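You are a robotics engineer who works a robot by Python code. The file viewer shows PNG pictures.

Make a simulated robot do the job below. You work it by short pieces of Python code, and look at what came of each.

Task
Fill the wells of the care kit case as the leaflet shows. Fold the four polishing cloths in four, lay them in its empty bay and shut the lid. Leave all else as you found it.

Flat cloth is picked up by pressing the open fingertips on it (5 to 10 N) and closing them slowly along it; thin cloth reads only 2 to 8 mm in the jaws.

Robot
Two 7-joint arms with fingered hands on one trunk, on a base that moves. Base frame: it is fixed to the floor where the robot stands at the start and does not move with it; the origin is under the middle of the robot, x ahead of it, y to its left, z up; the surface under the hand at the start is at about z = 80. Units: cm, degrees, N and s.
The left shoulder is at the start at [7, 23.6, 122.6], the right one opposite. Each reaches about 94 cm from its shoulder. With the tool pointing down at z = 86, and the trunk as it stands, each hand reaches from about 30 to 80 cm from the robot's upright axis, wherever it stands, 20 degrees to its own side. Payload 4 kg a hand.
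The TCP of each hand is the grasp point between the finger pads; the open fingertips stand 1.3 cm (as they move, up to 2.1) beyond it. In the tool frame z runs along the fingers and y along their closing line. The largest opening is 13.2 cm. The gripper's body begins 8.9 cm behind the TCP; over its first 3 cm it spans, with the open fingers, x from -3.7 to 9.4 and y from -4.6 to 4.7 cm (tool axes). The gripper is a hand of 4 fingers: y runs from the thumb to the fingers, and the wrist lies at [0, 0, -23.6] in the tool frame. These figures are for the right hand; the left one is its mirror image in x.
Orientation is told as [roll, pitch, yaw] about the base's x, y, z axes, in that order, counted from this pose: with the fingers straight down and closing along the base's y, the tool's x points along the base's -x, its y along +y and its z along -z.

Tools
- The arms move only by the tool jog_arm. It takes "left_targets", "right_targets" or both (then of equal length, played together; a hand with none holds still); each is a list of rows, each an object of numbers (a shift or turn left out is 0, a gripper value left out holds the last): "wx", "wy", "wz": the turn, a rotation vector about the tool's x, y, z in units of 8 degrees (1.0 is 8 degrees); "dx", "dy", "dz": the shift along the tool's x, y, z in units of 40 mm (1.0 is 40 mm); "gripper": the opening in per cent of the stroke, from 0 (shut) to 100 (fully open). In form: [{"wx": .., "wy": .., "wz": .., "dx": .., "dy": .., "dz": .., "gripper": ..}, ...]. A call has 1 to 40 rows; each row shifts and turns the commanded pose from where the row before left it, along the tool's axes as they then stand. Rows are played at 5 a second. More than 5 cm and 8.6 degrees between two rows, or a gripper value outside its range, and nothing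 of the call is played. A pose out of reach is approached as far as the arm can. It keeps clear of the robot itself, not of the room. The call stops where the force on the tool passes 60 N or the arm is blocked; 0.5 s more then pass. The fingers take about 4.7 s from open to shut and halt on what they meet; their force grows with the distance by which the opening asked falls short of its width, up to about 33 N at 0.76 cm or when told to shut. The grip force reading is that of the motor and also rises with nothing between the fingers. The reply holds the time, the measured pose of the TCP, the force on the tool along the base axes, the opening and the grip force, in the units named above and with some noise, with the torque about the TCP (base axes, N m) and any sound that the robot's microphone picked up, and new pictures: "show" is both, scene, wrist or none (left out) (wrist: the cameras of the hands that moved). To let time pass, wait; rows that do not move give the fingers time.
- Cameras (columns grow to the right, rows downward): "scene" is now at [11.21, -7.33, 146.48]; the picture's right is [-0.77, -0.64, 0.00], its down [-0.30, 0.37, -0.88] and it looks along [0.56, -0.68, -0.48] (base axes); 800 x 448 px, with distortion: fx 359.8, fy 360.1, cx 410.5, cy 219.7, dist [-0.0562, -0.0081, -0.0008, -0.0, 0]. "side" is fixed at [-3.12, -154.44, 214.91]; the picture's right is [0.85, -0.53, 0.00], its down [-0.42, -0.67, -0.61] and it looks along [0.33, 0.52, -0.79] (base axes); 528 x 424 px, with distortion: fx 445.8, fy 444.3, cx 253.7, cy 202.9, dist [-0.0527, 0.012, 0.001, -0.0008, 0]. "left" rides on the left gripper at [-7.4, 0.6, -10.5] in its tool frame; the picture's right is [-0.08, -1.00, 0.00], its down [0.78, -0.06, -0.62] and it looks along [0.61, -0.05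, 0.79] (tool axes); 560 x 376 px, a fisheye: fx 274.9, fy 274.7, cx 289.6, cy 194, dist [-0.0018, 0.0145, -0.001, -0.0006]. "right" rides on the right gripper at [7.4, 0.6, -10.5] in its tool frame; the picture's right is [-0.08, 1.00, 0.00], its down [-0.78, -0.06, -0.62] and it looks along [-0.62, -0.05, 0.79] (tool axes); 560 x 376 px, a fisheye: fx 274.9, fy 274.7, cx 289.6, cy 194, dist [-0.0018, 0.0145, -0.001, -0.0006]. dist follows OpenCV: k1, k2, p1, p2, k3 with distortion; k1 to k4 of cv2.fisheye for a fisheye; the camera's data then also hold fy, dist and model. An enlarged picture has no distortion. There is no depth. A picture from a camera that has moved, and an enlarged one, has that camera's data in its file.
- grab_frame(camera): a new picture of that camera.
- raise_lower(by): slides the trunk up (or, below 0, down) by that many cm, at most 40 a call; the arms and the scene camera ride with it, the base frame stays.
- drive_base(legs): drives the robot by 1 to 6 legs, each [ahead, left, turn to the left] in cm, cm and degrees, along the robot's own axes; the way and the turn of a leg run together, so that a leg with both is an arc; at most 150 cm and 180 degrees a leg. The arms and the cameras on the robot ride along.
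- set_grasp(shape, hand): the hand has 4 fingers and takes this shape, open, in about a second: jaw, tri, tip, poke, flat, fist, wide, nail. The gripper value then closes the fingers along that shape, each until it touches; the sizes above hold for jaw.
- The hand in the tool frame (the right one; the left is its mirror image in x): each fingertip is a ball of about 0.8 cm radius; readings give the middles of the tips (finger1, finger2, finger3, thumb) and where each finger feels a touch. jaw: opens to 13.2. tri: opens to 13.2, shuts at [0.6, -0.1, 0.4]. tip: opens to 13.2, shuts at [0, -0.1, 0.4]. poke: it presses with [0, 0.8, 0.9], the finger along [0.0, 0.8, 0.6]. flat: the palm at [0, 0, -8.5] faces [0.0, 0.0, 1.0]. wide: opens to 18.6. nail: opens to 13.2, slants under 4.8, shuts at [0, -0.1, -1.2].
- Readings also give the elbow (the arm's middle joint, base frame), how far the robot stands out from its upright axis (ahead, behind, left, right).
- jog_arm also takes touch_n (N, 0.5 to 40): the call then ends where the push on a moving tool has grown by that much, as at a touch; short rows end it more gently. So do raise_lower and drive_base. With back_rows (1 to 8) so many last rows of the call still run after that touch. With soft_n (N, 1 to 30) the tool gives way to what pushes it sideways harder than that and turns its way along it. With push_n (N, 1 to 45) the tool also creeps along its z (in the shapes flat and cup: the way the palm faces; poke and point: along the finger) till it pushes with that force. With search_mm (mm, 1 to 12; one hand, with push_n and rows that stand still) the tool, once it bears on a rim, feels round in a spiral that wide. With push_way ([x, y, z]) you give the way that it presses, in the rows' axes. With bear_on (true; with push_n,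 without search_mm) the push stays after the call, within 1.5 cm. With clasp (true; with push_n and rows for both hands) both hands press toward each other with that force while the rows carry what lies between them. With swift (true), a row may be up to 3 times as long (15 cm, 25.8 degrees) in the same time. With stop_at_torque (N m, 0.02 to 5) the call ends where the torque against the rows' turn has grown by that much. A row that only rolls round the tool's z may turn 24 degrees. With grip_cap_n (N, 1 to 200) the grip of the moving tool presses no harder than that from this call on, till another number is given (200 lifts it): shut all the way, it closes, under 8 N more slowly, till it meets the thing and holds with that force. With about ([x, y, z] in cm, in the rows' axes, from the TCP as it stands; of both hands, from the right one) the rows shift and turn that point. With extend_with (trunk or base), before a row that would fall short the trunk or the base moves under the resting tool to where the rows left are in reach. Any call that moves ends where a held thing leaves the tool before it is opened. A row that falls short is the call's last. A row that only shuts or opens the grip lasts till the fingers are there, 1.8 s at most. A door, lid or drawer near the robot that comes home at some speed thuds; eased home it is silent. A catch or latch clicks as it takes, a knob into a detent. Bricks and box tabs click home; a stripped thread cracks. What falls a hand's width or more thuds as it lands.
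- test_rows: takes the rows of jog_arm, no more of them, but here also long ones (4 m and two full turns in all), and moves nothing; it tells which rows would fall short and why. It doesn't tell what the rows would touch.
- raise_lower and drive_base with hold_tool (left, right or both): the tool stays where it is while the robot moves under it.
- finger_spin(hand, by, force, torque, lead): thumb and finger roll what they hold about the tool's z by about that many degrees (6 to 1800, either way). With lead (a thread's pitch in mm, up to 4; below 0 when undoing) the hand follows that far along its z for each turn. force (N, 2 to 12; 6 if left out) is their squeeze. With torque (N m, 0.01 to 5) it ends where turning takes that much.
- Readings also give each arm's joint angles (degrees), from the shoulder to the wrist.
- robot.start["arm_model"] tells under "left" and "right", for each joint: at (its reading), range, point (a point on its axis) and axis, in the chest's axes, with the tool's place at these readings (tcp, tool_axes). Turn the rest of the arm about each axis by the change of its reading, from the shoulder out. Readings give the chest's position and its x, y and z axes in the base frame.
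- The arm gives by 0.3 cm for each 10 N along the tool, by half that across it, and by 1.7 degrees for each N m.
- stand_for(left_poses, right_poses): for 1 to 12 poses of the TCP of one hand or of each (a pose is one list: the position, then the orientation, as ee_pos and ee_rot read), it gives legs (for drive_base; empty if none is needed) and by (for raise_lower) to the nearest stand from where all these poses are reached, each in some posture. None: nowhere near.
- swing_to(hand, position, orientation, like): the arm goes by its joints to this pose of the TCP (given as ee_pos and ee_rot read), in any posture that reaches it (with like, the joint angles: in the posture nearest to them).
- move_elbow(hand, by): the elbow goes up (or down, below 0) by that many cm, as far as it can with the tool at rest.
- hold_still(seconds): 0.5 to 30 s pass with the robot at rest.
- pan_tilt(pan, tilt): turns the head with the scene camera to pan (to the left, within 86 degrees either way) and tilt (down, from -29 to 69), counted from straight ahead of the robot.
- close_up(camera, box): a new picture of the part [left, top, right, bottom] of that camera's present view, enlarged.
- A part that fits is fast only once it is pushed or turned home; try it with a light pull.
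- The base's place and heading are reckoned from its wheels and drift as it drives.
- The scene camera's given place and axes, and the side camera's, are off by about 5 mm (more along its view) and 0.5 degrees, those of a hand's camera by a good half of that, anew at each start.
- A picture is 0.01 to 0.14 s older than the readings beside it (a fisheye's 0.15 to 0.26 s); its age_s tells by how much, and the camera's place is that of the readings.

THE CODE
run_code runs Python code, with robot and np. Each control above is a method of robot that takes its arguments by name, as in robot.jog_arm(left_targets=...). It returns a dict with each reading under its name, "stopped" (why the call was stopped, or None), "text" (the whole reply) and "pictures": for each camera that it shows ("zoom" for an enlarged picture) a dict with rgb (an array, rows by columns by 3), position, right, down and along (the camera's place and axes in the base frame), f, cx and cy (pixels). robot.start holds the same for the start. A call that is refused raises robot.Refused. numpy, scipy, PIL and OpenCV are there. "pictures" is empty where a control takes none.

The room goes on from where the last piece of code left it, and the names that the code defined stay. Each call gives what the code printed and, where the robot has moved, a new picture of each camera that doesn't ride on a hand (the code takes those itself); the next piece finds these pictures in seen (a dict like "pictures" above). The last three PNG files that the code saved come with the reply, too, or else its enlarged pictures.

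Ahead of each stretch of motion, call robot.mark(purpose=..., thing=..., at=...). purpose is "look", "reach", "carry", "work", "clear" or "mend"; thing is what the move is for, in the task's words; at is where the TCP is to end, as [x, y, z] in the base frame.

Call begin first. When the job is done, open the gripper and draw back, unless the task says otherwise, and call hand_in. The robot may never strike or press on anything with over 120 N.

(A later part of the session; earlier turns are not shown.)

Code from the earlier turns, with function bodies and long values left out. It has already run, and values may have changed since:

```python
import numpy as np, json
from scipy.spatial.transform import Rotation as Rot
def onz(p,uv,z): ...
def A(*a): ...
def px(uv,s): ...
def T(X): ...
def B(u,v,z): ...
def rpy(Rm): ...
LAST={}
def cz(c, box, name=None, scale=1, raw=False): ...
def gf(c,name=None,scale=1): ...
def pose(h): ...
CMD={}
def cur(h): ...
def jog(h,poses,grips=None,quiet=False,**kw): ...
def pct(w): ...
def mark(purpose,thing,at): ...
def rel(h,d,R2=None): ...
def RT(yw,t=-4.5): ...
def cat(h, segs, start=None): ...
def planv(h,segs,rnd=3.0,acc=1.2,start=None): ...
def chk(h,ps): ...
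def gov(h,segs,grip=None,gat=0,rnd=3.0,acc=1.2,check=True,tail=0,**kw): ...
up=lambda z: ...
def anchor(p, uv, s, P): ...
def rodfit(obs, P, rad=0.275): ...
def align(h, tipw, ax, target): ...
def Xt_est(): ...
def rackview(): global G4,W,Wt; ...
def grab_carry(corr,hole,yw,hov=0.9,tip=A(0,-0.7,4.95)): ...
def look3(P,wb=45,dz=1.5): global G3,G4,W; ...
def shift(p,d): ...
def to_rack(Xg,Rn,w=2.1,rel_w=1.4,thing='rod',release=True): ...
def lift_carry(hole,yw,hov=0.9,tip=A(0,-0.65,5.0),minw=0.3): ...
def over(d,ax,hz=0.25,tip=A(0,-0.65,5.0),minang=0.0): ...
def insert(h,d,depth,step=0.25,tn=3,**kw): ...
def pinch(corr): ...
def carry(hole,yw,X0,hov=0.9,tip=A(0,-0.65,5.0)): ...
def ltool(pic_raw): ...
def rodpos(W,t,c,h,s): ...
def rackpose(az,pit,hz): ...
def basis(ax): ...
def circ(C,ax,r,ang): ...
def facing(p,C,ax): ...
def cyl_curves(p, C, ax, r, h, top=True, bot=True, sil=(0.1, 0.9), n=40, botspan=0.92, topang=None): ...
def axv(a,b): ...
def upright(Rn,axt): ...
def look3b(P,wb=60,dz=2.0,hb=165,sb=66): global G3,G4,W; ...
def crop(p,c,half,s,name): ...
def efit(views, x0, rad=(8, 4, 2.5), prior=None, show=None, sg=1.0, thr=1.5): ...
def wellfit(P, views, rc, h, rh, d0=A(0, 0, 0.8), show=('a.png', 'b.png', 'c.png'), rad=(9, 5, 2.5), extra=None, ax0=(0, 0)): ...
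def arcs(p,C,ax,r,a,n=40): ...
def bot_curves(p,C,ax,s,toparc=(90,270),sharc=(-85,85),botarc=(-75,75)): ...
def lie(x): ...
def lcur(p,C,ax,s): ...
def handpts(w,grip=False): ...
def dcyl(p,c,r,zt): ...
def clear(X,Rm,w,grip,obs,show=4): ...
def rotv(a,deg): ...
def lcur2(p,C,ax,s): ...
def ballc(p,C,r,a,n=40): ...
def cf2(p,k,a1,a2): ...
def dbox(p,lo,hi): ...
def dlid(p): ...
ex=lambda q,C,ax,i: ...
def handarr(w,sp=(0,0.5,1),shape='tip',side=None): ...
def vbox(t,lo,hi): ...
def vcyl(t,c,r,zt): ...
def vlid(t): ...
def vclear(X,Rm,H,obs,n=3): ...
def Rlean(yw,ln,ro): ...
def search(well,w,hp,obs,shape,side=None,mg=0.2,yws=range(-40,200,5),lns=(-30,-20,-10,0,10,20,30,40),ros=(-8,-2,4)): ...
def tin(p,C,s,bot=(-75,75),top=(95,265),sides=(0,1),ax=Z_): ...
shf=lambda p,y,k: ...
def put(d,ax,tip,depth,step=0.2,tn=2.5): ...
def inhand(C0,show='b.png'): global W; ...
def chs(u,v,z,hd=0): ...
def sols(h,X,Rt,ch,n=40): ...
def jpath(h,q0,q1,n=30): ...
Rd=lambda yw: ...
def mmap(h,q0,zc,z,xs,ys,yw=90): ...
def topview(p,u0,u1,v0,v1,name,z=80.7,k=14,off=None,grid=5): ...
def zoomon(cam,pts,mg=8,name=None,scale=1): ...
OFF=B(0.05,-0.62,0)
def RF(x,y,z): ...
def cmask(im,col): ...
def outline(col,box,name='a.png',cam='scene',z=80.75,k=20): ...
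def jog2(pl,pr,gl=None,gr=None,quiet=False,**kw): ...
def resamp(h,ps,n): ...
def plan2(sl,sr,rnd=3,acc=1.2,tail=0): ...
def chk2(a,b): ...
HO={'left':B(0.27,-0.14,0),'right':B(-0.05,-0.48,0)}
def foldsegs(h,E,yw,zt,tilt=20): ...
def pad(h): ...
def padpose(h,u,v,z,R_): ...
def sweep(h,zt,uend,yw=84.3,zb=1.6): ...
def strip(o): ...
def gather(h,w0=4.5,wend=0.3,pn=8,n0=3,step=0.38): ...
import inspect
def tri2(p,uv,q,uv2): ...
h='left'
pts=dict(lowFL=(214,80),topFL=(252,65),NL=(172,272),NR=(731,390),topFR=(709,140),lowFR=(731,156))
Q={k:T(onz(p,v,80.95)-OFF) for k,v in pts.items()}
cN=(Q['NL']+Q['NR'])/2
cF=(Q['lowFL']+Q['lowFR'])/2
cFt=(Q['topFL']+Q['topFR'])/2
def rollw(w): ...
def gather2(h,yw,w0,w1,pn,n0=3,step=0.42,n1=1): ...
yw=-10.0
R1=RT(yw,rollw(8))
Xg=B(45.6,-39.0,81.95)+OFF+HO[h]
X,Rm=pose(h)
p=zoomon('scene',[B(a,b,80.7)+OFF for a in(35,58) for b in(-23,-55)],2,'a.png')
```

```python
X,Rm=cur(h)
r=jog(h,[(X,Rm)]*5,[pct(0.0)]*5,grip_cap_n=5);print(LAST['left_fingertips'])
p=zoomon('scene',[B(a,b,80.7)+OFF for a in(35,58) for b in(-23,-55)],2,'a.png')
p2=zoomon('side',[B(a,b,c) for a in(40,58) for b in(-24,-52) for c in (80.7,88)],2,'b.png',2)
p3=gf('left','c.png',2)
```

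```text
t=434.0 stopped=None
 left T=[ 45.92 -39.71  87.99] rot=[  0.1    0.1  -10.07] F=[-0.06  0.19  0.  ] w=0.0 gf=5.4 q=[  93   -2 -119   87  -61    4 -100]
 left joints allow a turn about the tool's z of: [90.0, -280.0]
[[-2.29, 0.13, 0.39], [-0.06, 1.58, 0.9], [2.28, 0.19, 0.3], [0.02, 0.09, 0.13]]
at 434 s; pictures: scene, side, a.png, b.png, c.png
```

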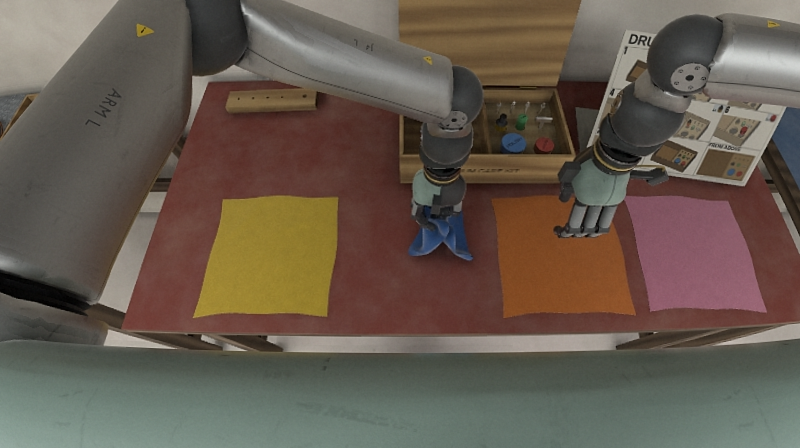

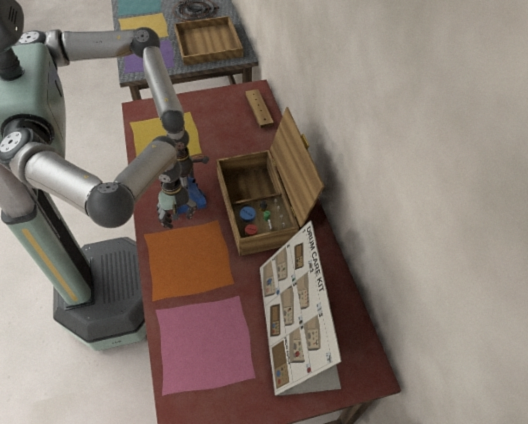

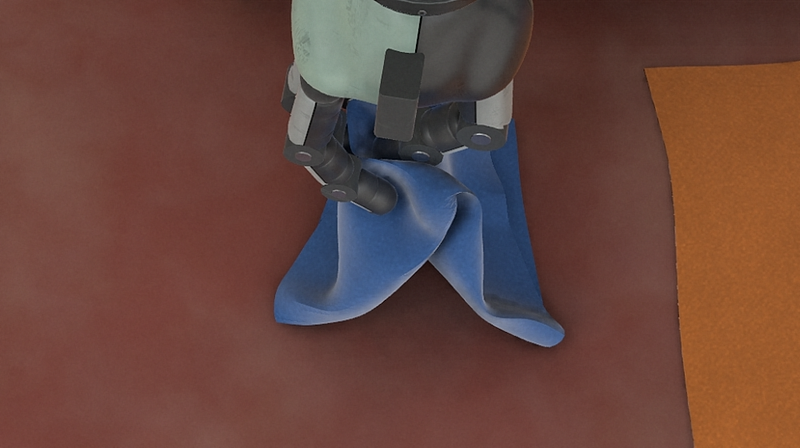

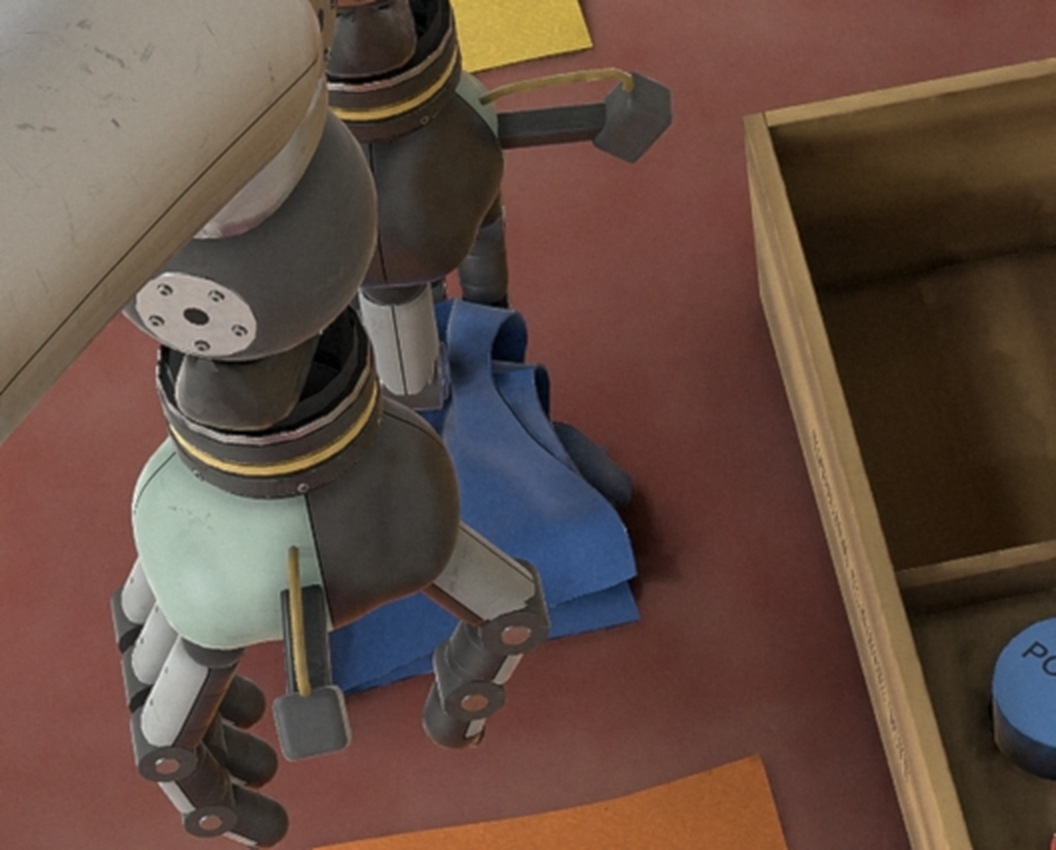

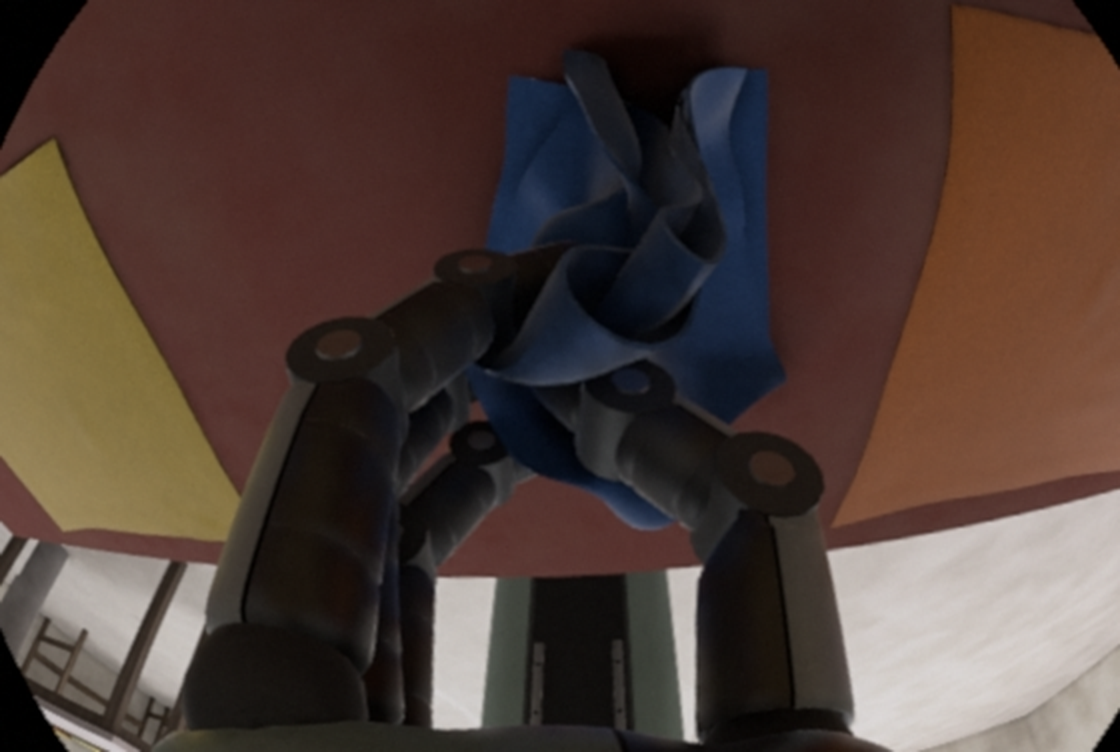

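```python
r=jog(h,[(X,Rm)]*4,[pct(0.35)]*4);print(LAST['left_fingertips'])
p=zoomon('scene',[B(a,b,80.7)+OFF for a in(35,58) for b in(-23,-55)],2,'a.png')
p2=zoomon('side',[B(a,b,c) for a in(40,58) for b in(-24,-52) for c in (80.7,88)],2,'b.png',2)
p3=gf('left','c.png',2)
```

```text
t=435.8 stopped=None
 left T=[ 45.92 -39.71  87.99] rot=[  0.1    0.1  -10.07] F=[-0.16  0.16  0.2 ] w=0.38 gf=0.0 q=[  93   -2 -119   87  -61    4 -100]
 left joints allow a turn about the tool's z of: [90.0, -280.0]
[[-2.28, 0.93, 0.52], [0.01, 1.07, 0.47], [2.26, 1.03, 0.53], [0.03, -1.24, 0.44]]
at 436 s; pictures: scene, side, a.png, b.png, c.png
```

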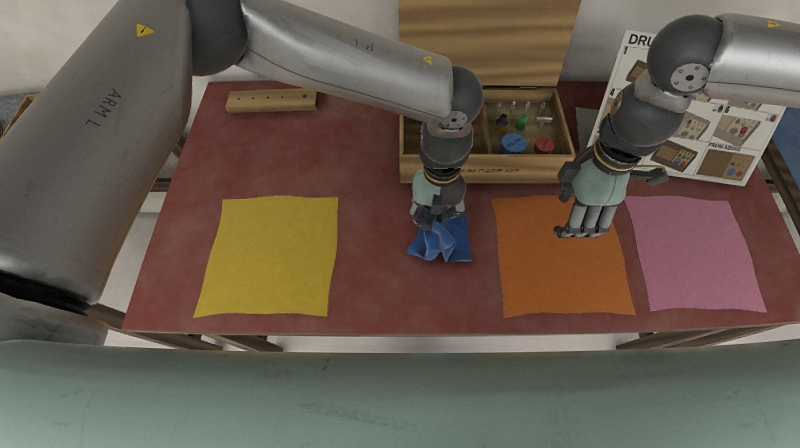

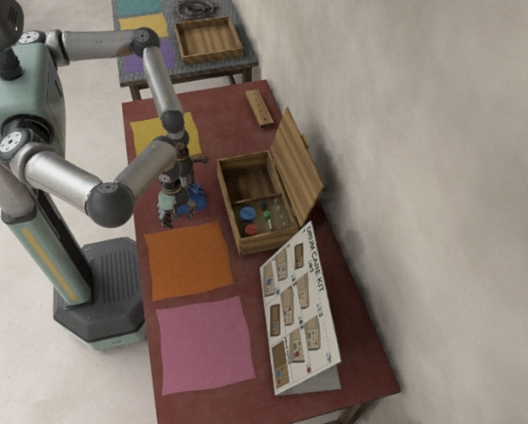

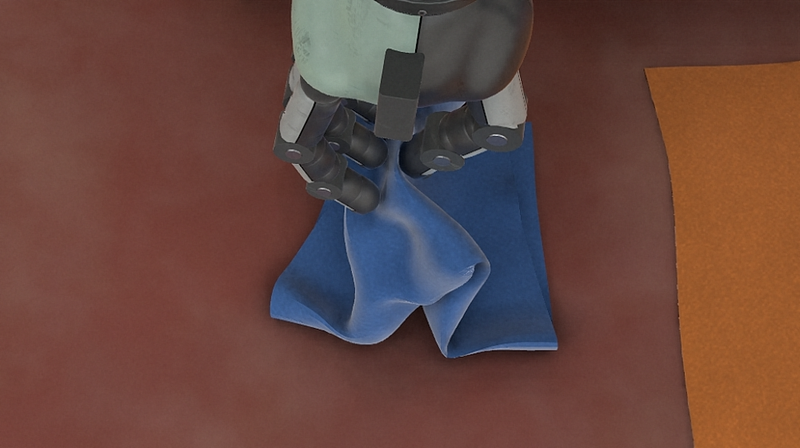

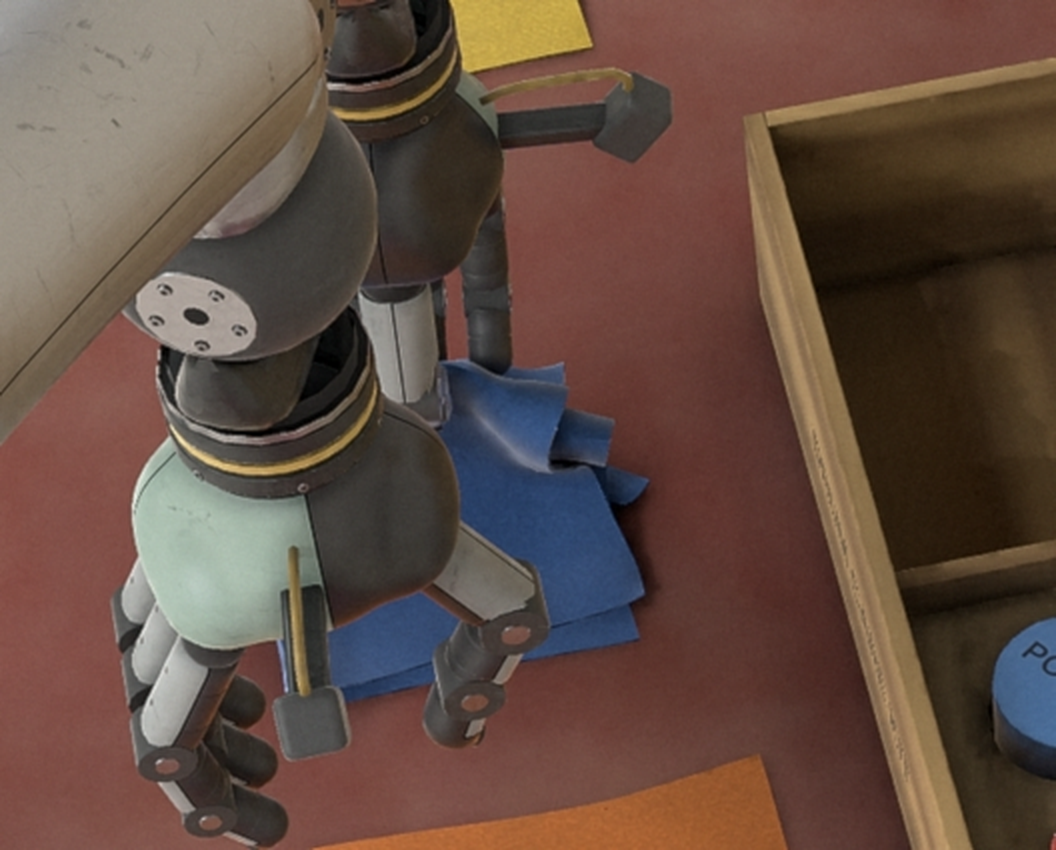

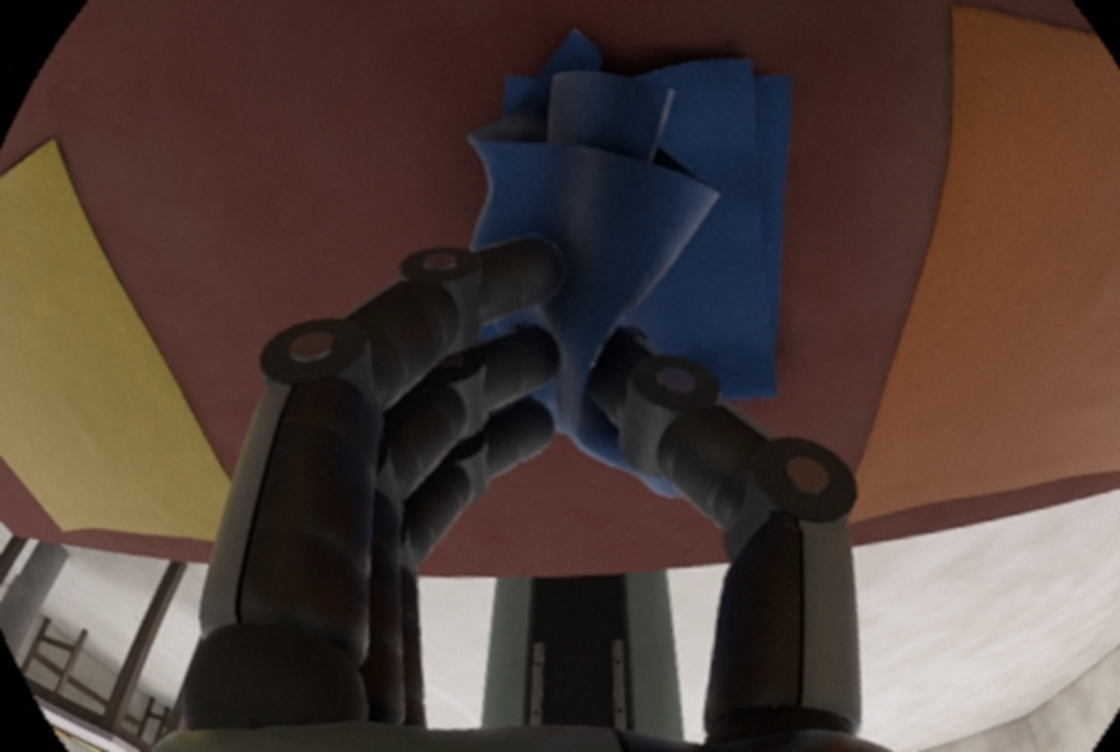

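```python
def mapcam(p,h=None):
    q=dict(p);q['position']=np.array(p['position'])-OFF-(HO[h]-up(0.35) if h else 0);return q
pl3=mapcam(p3,'left');pc=mapcam(p)
for n,a,b in(('inner R',(672,90),(607,465)),('inner L',(555,75),(612,420)),('outer R',(718,195),(550,470)),('outer L',(470,137),(563,365)),('lowFR',(792,77),(638,638)),('topFR',(751,60),(643,595)),('topFL',(575,32),(648,482))):
    P,e=tri2(pl3,px(a,2),p2,px(b,2));print(n,T(P),round(e,2))
for n,a,b in(('NR',(777,397),(557,349)),('near ridge',(675,495),(485,265))):
    P,e=tri2(pl3,px(a,2),pc,b);print(n,T(P),round(e,2))
print(T(onz(pc,(271,318),80.95)),T(onz(pl3,px((505,76),2),80.95)),T(onz(pc,(445,357),80.95)),T(onz(pc,(352,343),80.95)))
q=cz('left',[200,10,420,260],'c.png',2)
q2=zoomon('scene',[B(a,b,c)+OFF for a in(38,48) for b in(-32,-47) for c in(81,87)],1,'a.png')
```

```text
inner R [ 51.42 -42.    85.25] 0.09
inner L [ 51.9  -39.23  84.37] 0.21
outer R [ 49.14 -42.77  86.71] 0.34
outer L [ 50.72 -37.06  85.3 ] 0.09
lowFR [ 51.28 -46.58  81.  ] 0.12
topFR [ 51.84 -45.07  81.42] 0.07
topFL [ 52.89 -39.8   81.16] 0.16
NR [ 38.81 -46.8   81.91] 0.52
near ridge [ 40.21 -41.7   87.79] 0.73
[ 40.69 -33.15  80.95] [ 51.74 -37.51  80.95] [ 38.69 -41.23  80.95] [ 39.41 -36.93  80.95]
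at 436 s; pictures: c.png, a.png
```

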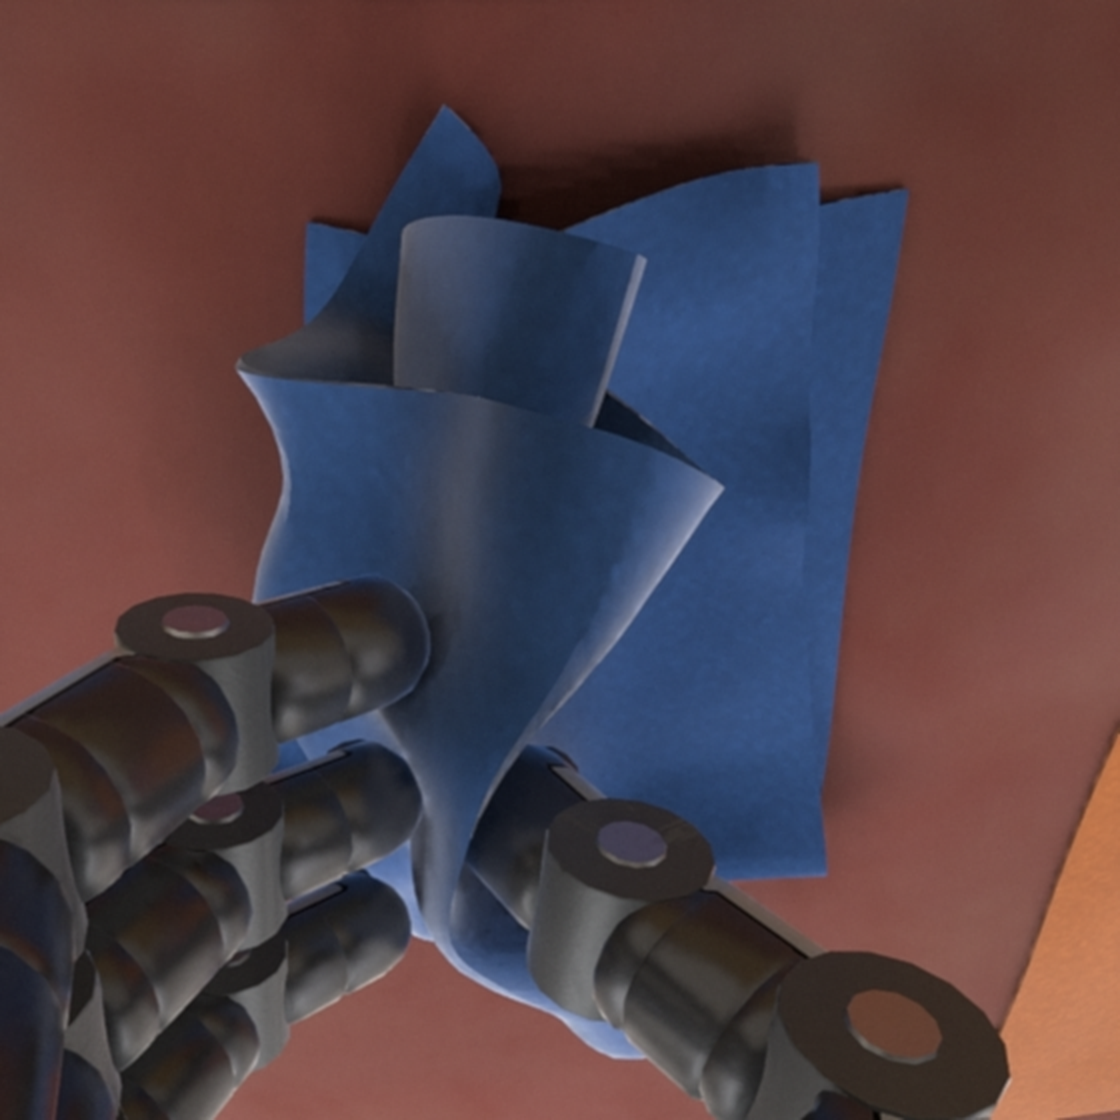

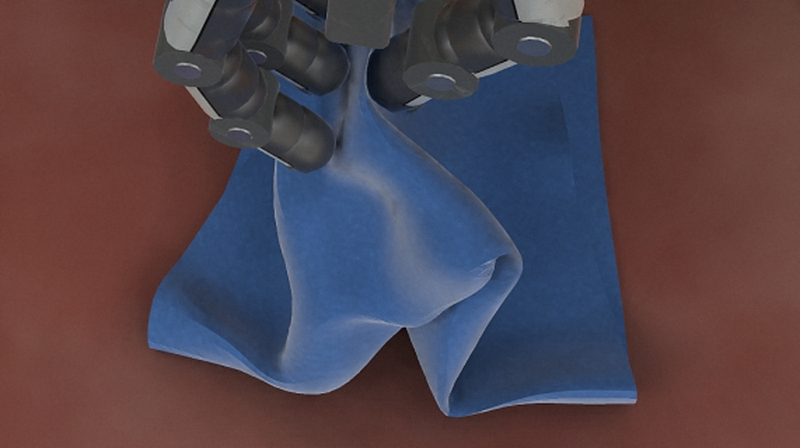

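```python
X,Rm=cur(h);R1=RT(-15,-7);Xa=B(46.8,-31.0,90.0)+OFF+HO[h]
mark('mend','blue polishing cloth',Xa)
ps=[(X,Rm)]*2+planv(h,[(X+up(2.2),Rm,1.2),(Xa,R1,2.0)],1.5);ps+=[ps[-1]]*2
jog(h,ps,[pct(1.5),pct(3.0),pct(4.0)]+[None]*(len(ps)-3),grip_cap_n=200)
p=zoomon('scene',[B(a,b,80.7)+OFF for a in(35,58) for b in(-23,-55)],2,'a.png')
p2=zoomon('side',[B(a,b,c) for a in(38,56) for b in(-28,-50) for c in (80.7,88)],2,'b.png',2)
p3=gf('left','c.png',2)
```

```text
t=439.2 stopped=None
 left T=[ 47.18 -31.64  89.7 ] rot=[  6.6   -0.1  -14.87] F=[-0.1  -0.03  0.4 ] w=3.9 gf=0.1 q=[  97    4 -122   95  -64    3 -105]
 left joints allow a turn about the tool's z of: [80.0, -280.0]
at 439 s; pictures: scene, side, a.png, b.png, c.png
```

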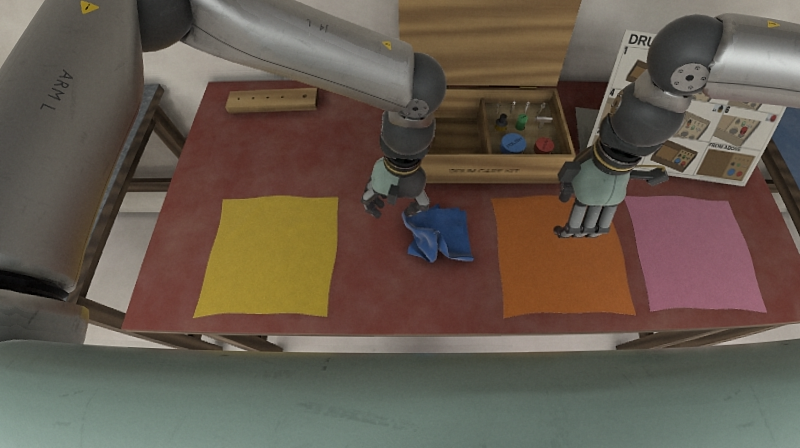

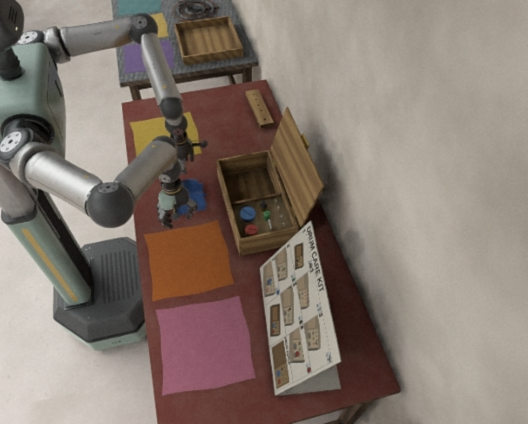

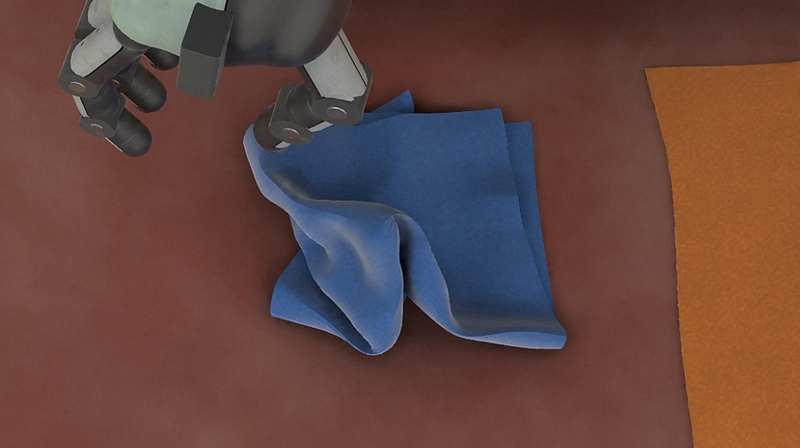

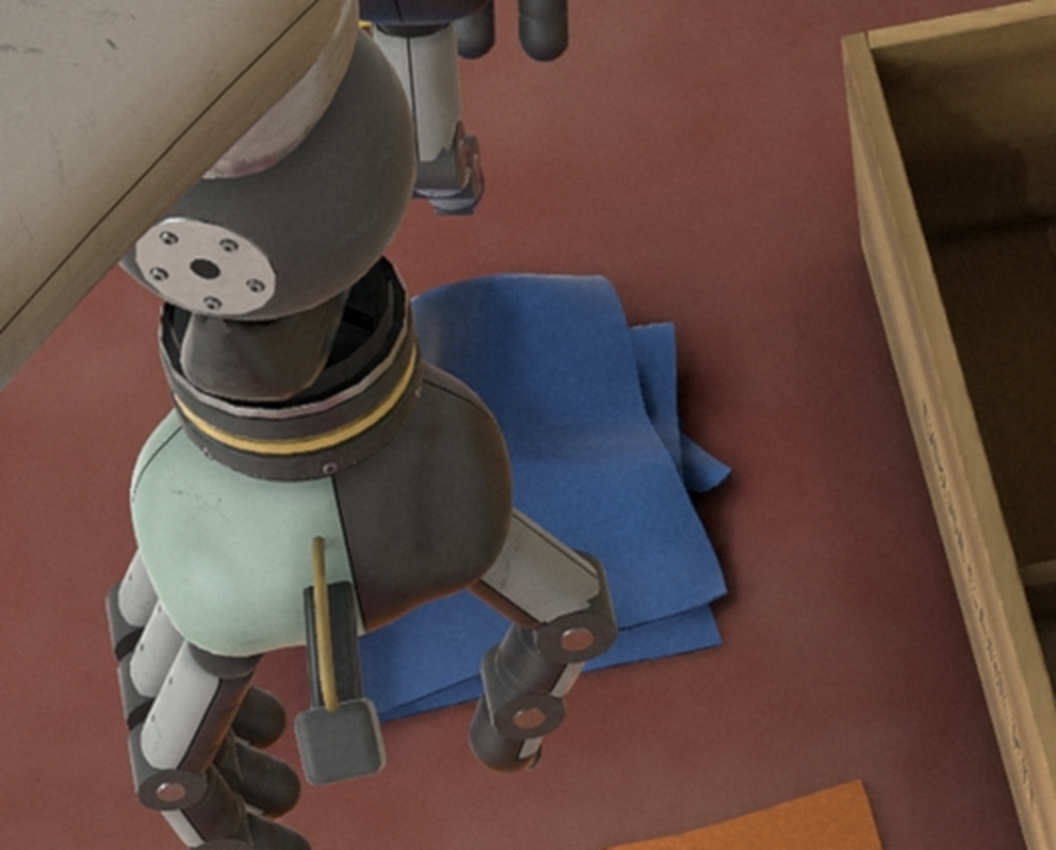

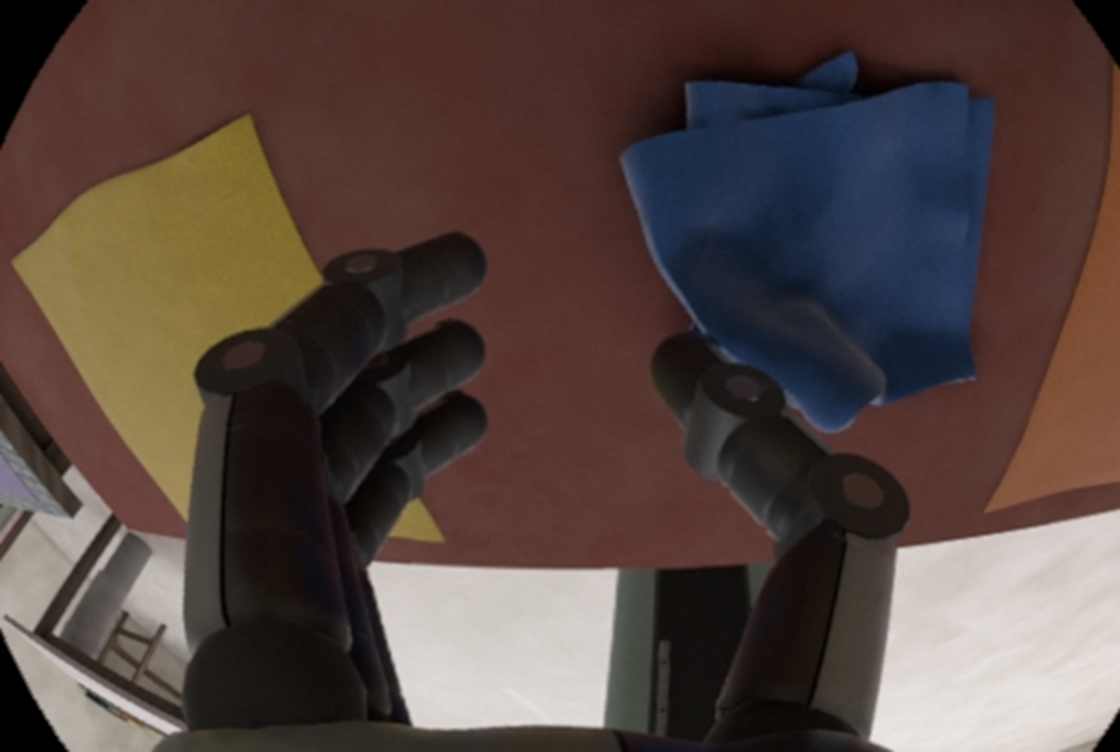

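```python
q=zoomon('scene',[B(a,b,c)+OFF for a in(37,53) for b in(-30,-49) for c in(81,)],1)
im=topview(q,36,54,-50,-30,'a.png',z=81.2,k=45,grid=2)
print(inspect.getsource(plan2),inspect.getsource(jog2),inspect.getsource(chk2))
print(T(pose('right')[0]),rpy(pose('right')[1]),LAST['right_width'])
```

```text
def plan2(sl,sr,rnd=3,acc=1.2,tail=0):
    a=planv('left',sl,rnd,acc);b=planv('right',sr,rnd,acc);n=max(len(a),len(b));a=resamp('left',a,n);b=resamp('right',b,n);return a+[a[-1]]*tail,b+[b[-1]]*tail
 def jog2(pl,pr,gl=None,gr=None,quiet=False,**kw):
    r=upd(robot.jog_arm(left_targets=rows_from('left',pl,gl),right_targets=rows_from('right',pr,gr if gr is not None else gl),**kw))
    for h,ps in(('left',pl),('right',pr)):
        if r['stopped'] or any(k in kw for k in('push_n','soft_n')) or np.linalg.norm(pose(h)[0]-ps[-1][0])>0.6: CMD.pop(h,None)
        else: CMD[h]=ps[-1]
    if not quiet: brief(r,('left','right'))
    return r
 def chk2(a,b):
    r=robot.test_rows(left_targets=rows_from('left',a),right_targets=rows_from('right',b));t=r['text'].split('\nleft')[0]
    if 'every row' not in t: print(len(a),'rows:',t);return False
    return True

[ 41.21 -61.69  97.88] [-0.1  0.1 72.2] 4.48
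at 439 s; pictures: a.png
```

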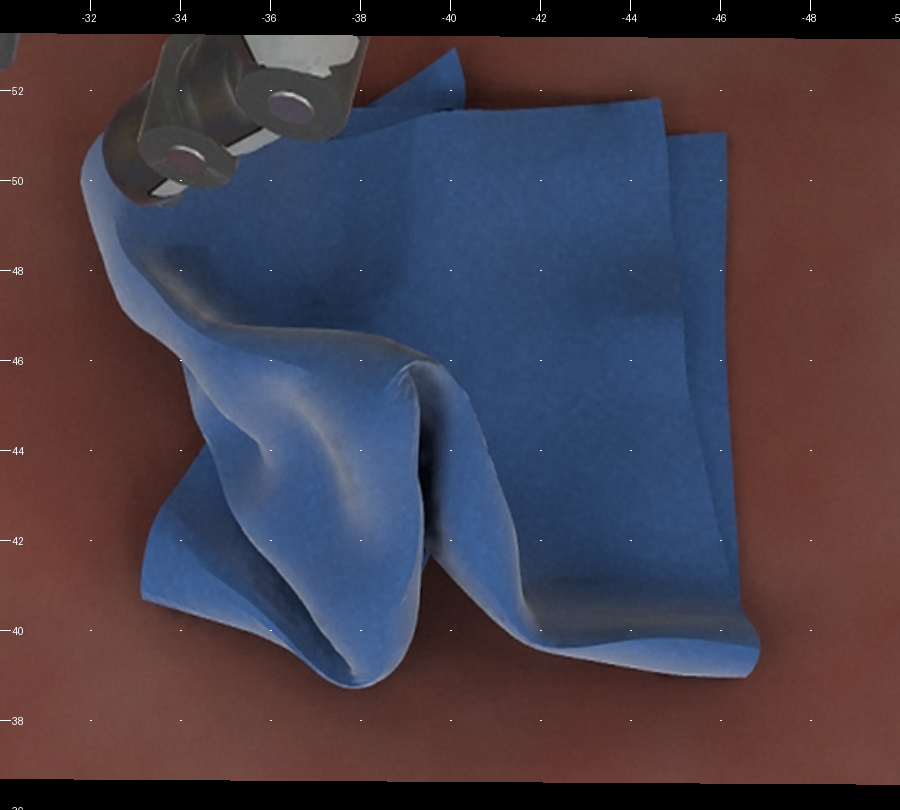

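```python
def TT(w): return A(0,-2.14-(w-2.4)/2,0.4)
def thumbpose(h,u,v,z,R_,w): return B(u,v,z)+OFF+HO[h]-R_@TT(w)
RL=RT(-12,-7);RR=rotv(B(1,0,0)*12)@RT(90,-7) if False else None
def aboutu(a): return Rot.from_rotvec(np.radians(a)*B(1,0,0)).as_matrix()
def aboutv(a): return Rot.from_rotvec(np.radians(a)*B(0,1,0)).as_matrix()
RR=aboutu(12)@RT(90,-7);print(T(RR@A(0,0,-24)),T(RL@A(0,0,-24)),T(RR@TT(3)),T(RL@TT(3)))
XL=thumbpose('left',41.3,-34.4,81.6,RL,3);XR=thumbpose('right',41.2,-44.8,81.6,RR,3)
pl,pr=plan2([(XL+B(-1.2,2.6,2.2),RL,1.8),(XL+B(0,0.5,0.9),RL,1.0),(XL,RL,0.8)],[(XR+up(4),RR,3.5),(XR,RR,1.2)],rnd=1.5,tail=1)
print(len(pl),chk2(pl,pr))
```

```text
[ 2.92 -4.95 23.3 ] [-0.61 -2.86 23.82] [ 2.37  0.14 -0.68] [-0.49 -2.32 -0.69]
13 True
at 439 s; pictures: scene, side
```

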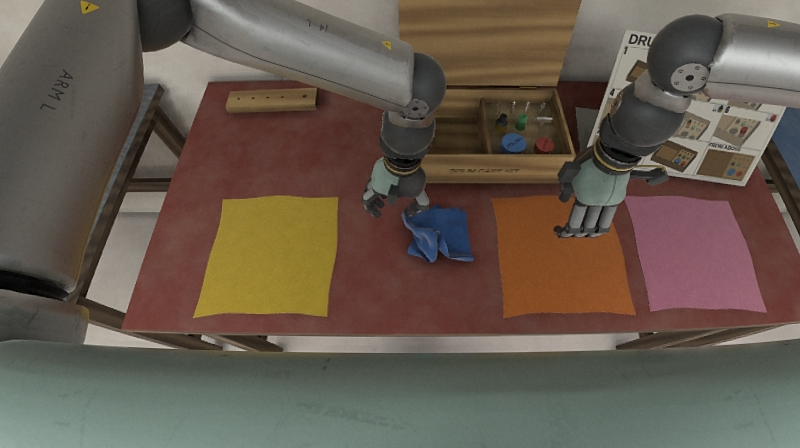

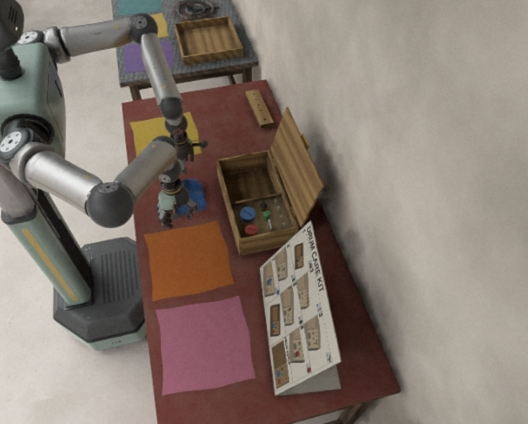

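```python
mark('mend','blue polishing cloth',XL)
jog2(pl,pr,[pct(3)]+[None]*(len(pl)-1))
p=zoomon('scene',[B(a,b,80.7)+OFF for a in(33,56) for b in(-20,-52)],2,'a.png')
p3=gf('left','c.png',2)
```

```text
t=442.4 stopped=None
 left T=[ 42.16 -32.74  82.09] rot=[  6.7    0.2  -11.97] F=[-0.28  0.54  2.  ] w=2.94 gf=0.0 q=[  88    0 -125   94  -62   -5  -98]
 right T=[ 38.82 -46.01  82.27] rot=[  6.7  -12.    90.23] F=[0.16 0.16 0.1 ] w=3.07 gf=0.0 q=[  83   35 -120  109  -50   -5  -22]
 left joints allow a turn about the tool's z of: [80.0, -280.0]
 right joints allow a turn about the tool's z of: [200.0, -160.0]
at 442 s; pictures: scene, side, a.png, c.png
```

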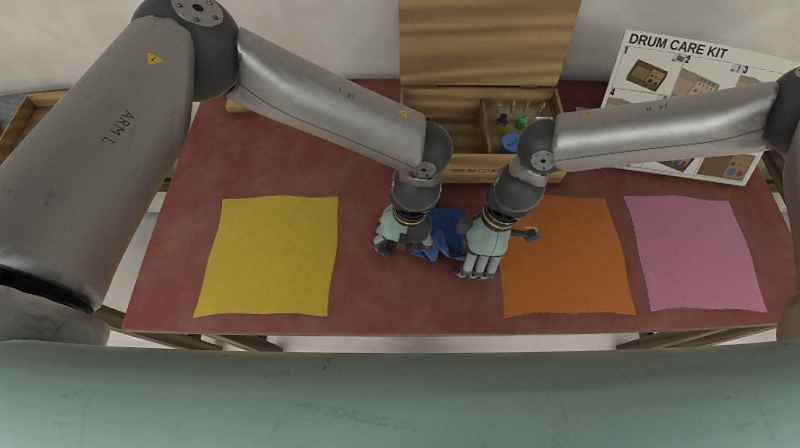

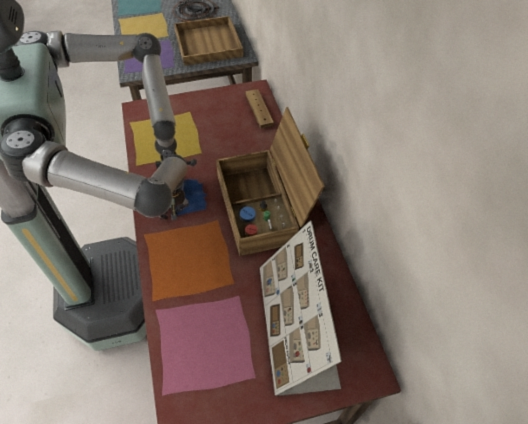

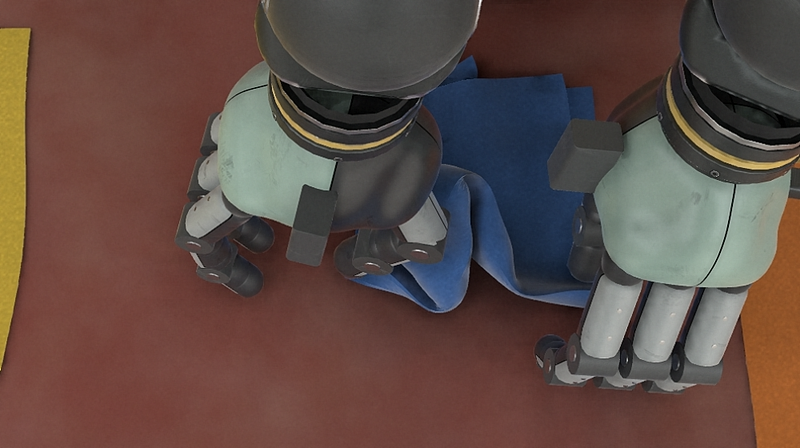

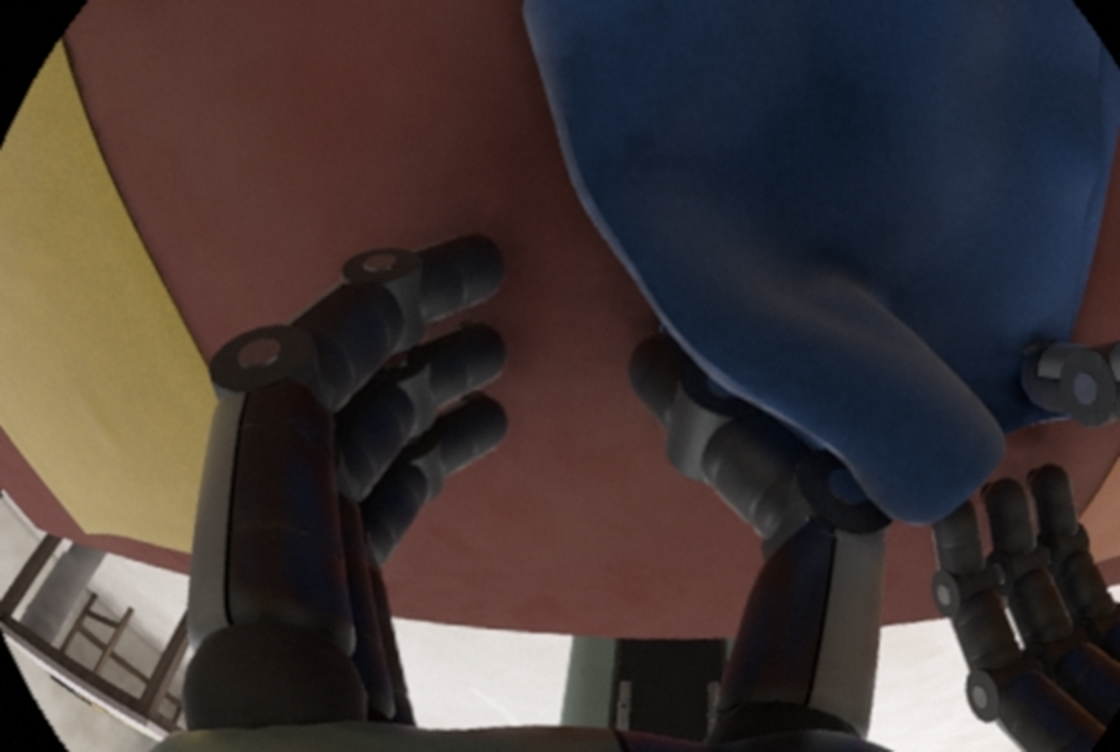

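```python
q=zoomon('scene',[B(a,b,c)+OFF for a in(38,44) for b in(-32,-39) for c in(81,)],1,'a.png')
print({k:LAST[k] for k in LAST if 'touch' in k})
q=gf('right','c.png',2)
```

```text
{'left_touch': [[-2.27, 2.54, 1.54], [-0.04, 2.51, 1.37], [2.32, 2.45, 1.47], None], 'right_touch': [None, [-0.18, 1.03, 1.34], None, None]}
at 442 s; pictures: a.png, c.png
```

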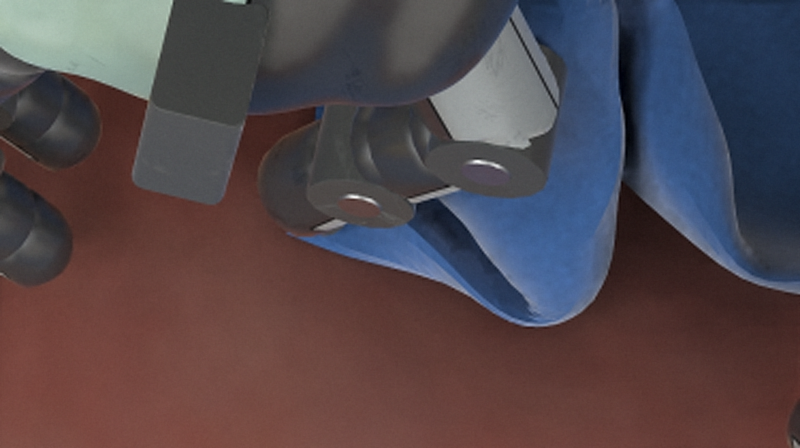

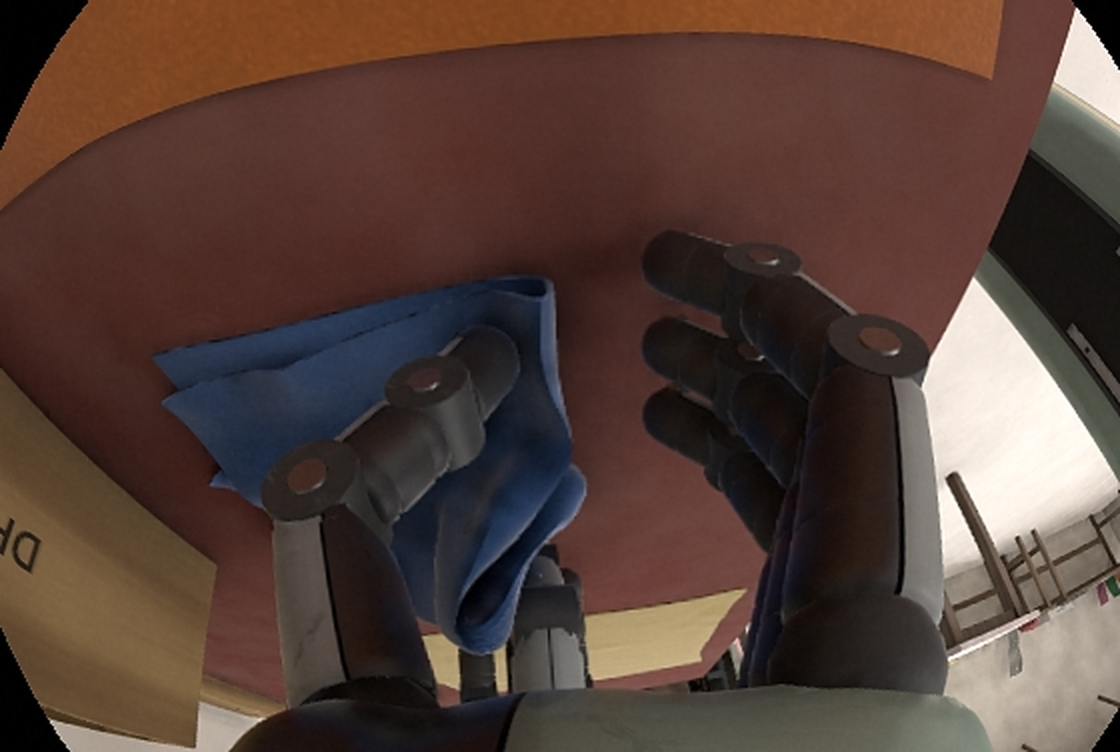

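```python
XL0,_=cur('left');XR0,_=cur('right');XL1=XL0+B(-2.6,13.0,0)
a=[(XL0,RL)]*4+planv('left',[(XL1,RL,1.0)],acc=0.5)+[(XL1,RL)]
mark('mend','blue polishing cloth',XL1)
jog2(a,[(XR0,RR)]*len(a),push_n=3)
p=zoomon('scene',[B(a,b,80.7)+OFF for a in(33,56) for b in(-17,-52)],2,'a.png')
p3=gf('left','c.png',2)
```

```text
t=446.7 stopped=None
 left T=[ 39.47 -19.74  81.89] rot=[  6.8    0.1  -11.97] F=[ 0.09 -0.29  1.2 ] w=3.04 gf=0.2 q=[  91   19 -132  111  -57  -14 -104]
 right T=[ 38.82 -45.88  81.98] rot=[  6.6  -12.    90.23] F=[0.1  0.35 3.6 ] w=3.07 gf=0.0 q=[  83   34 -120  108  -50   -6  -22]
 left_touch: [-, -, -, [-0.62, -2.88, 1.4]]
 left joints allow a turn about the tool's z of: [70.0, -280.0]
 right joints allow a turn about the tool's z of: [200.0, -160.0]
at 447 s; pictures: scene, side, a.png, c.png
```

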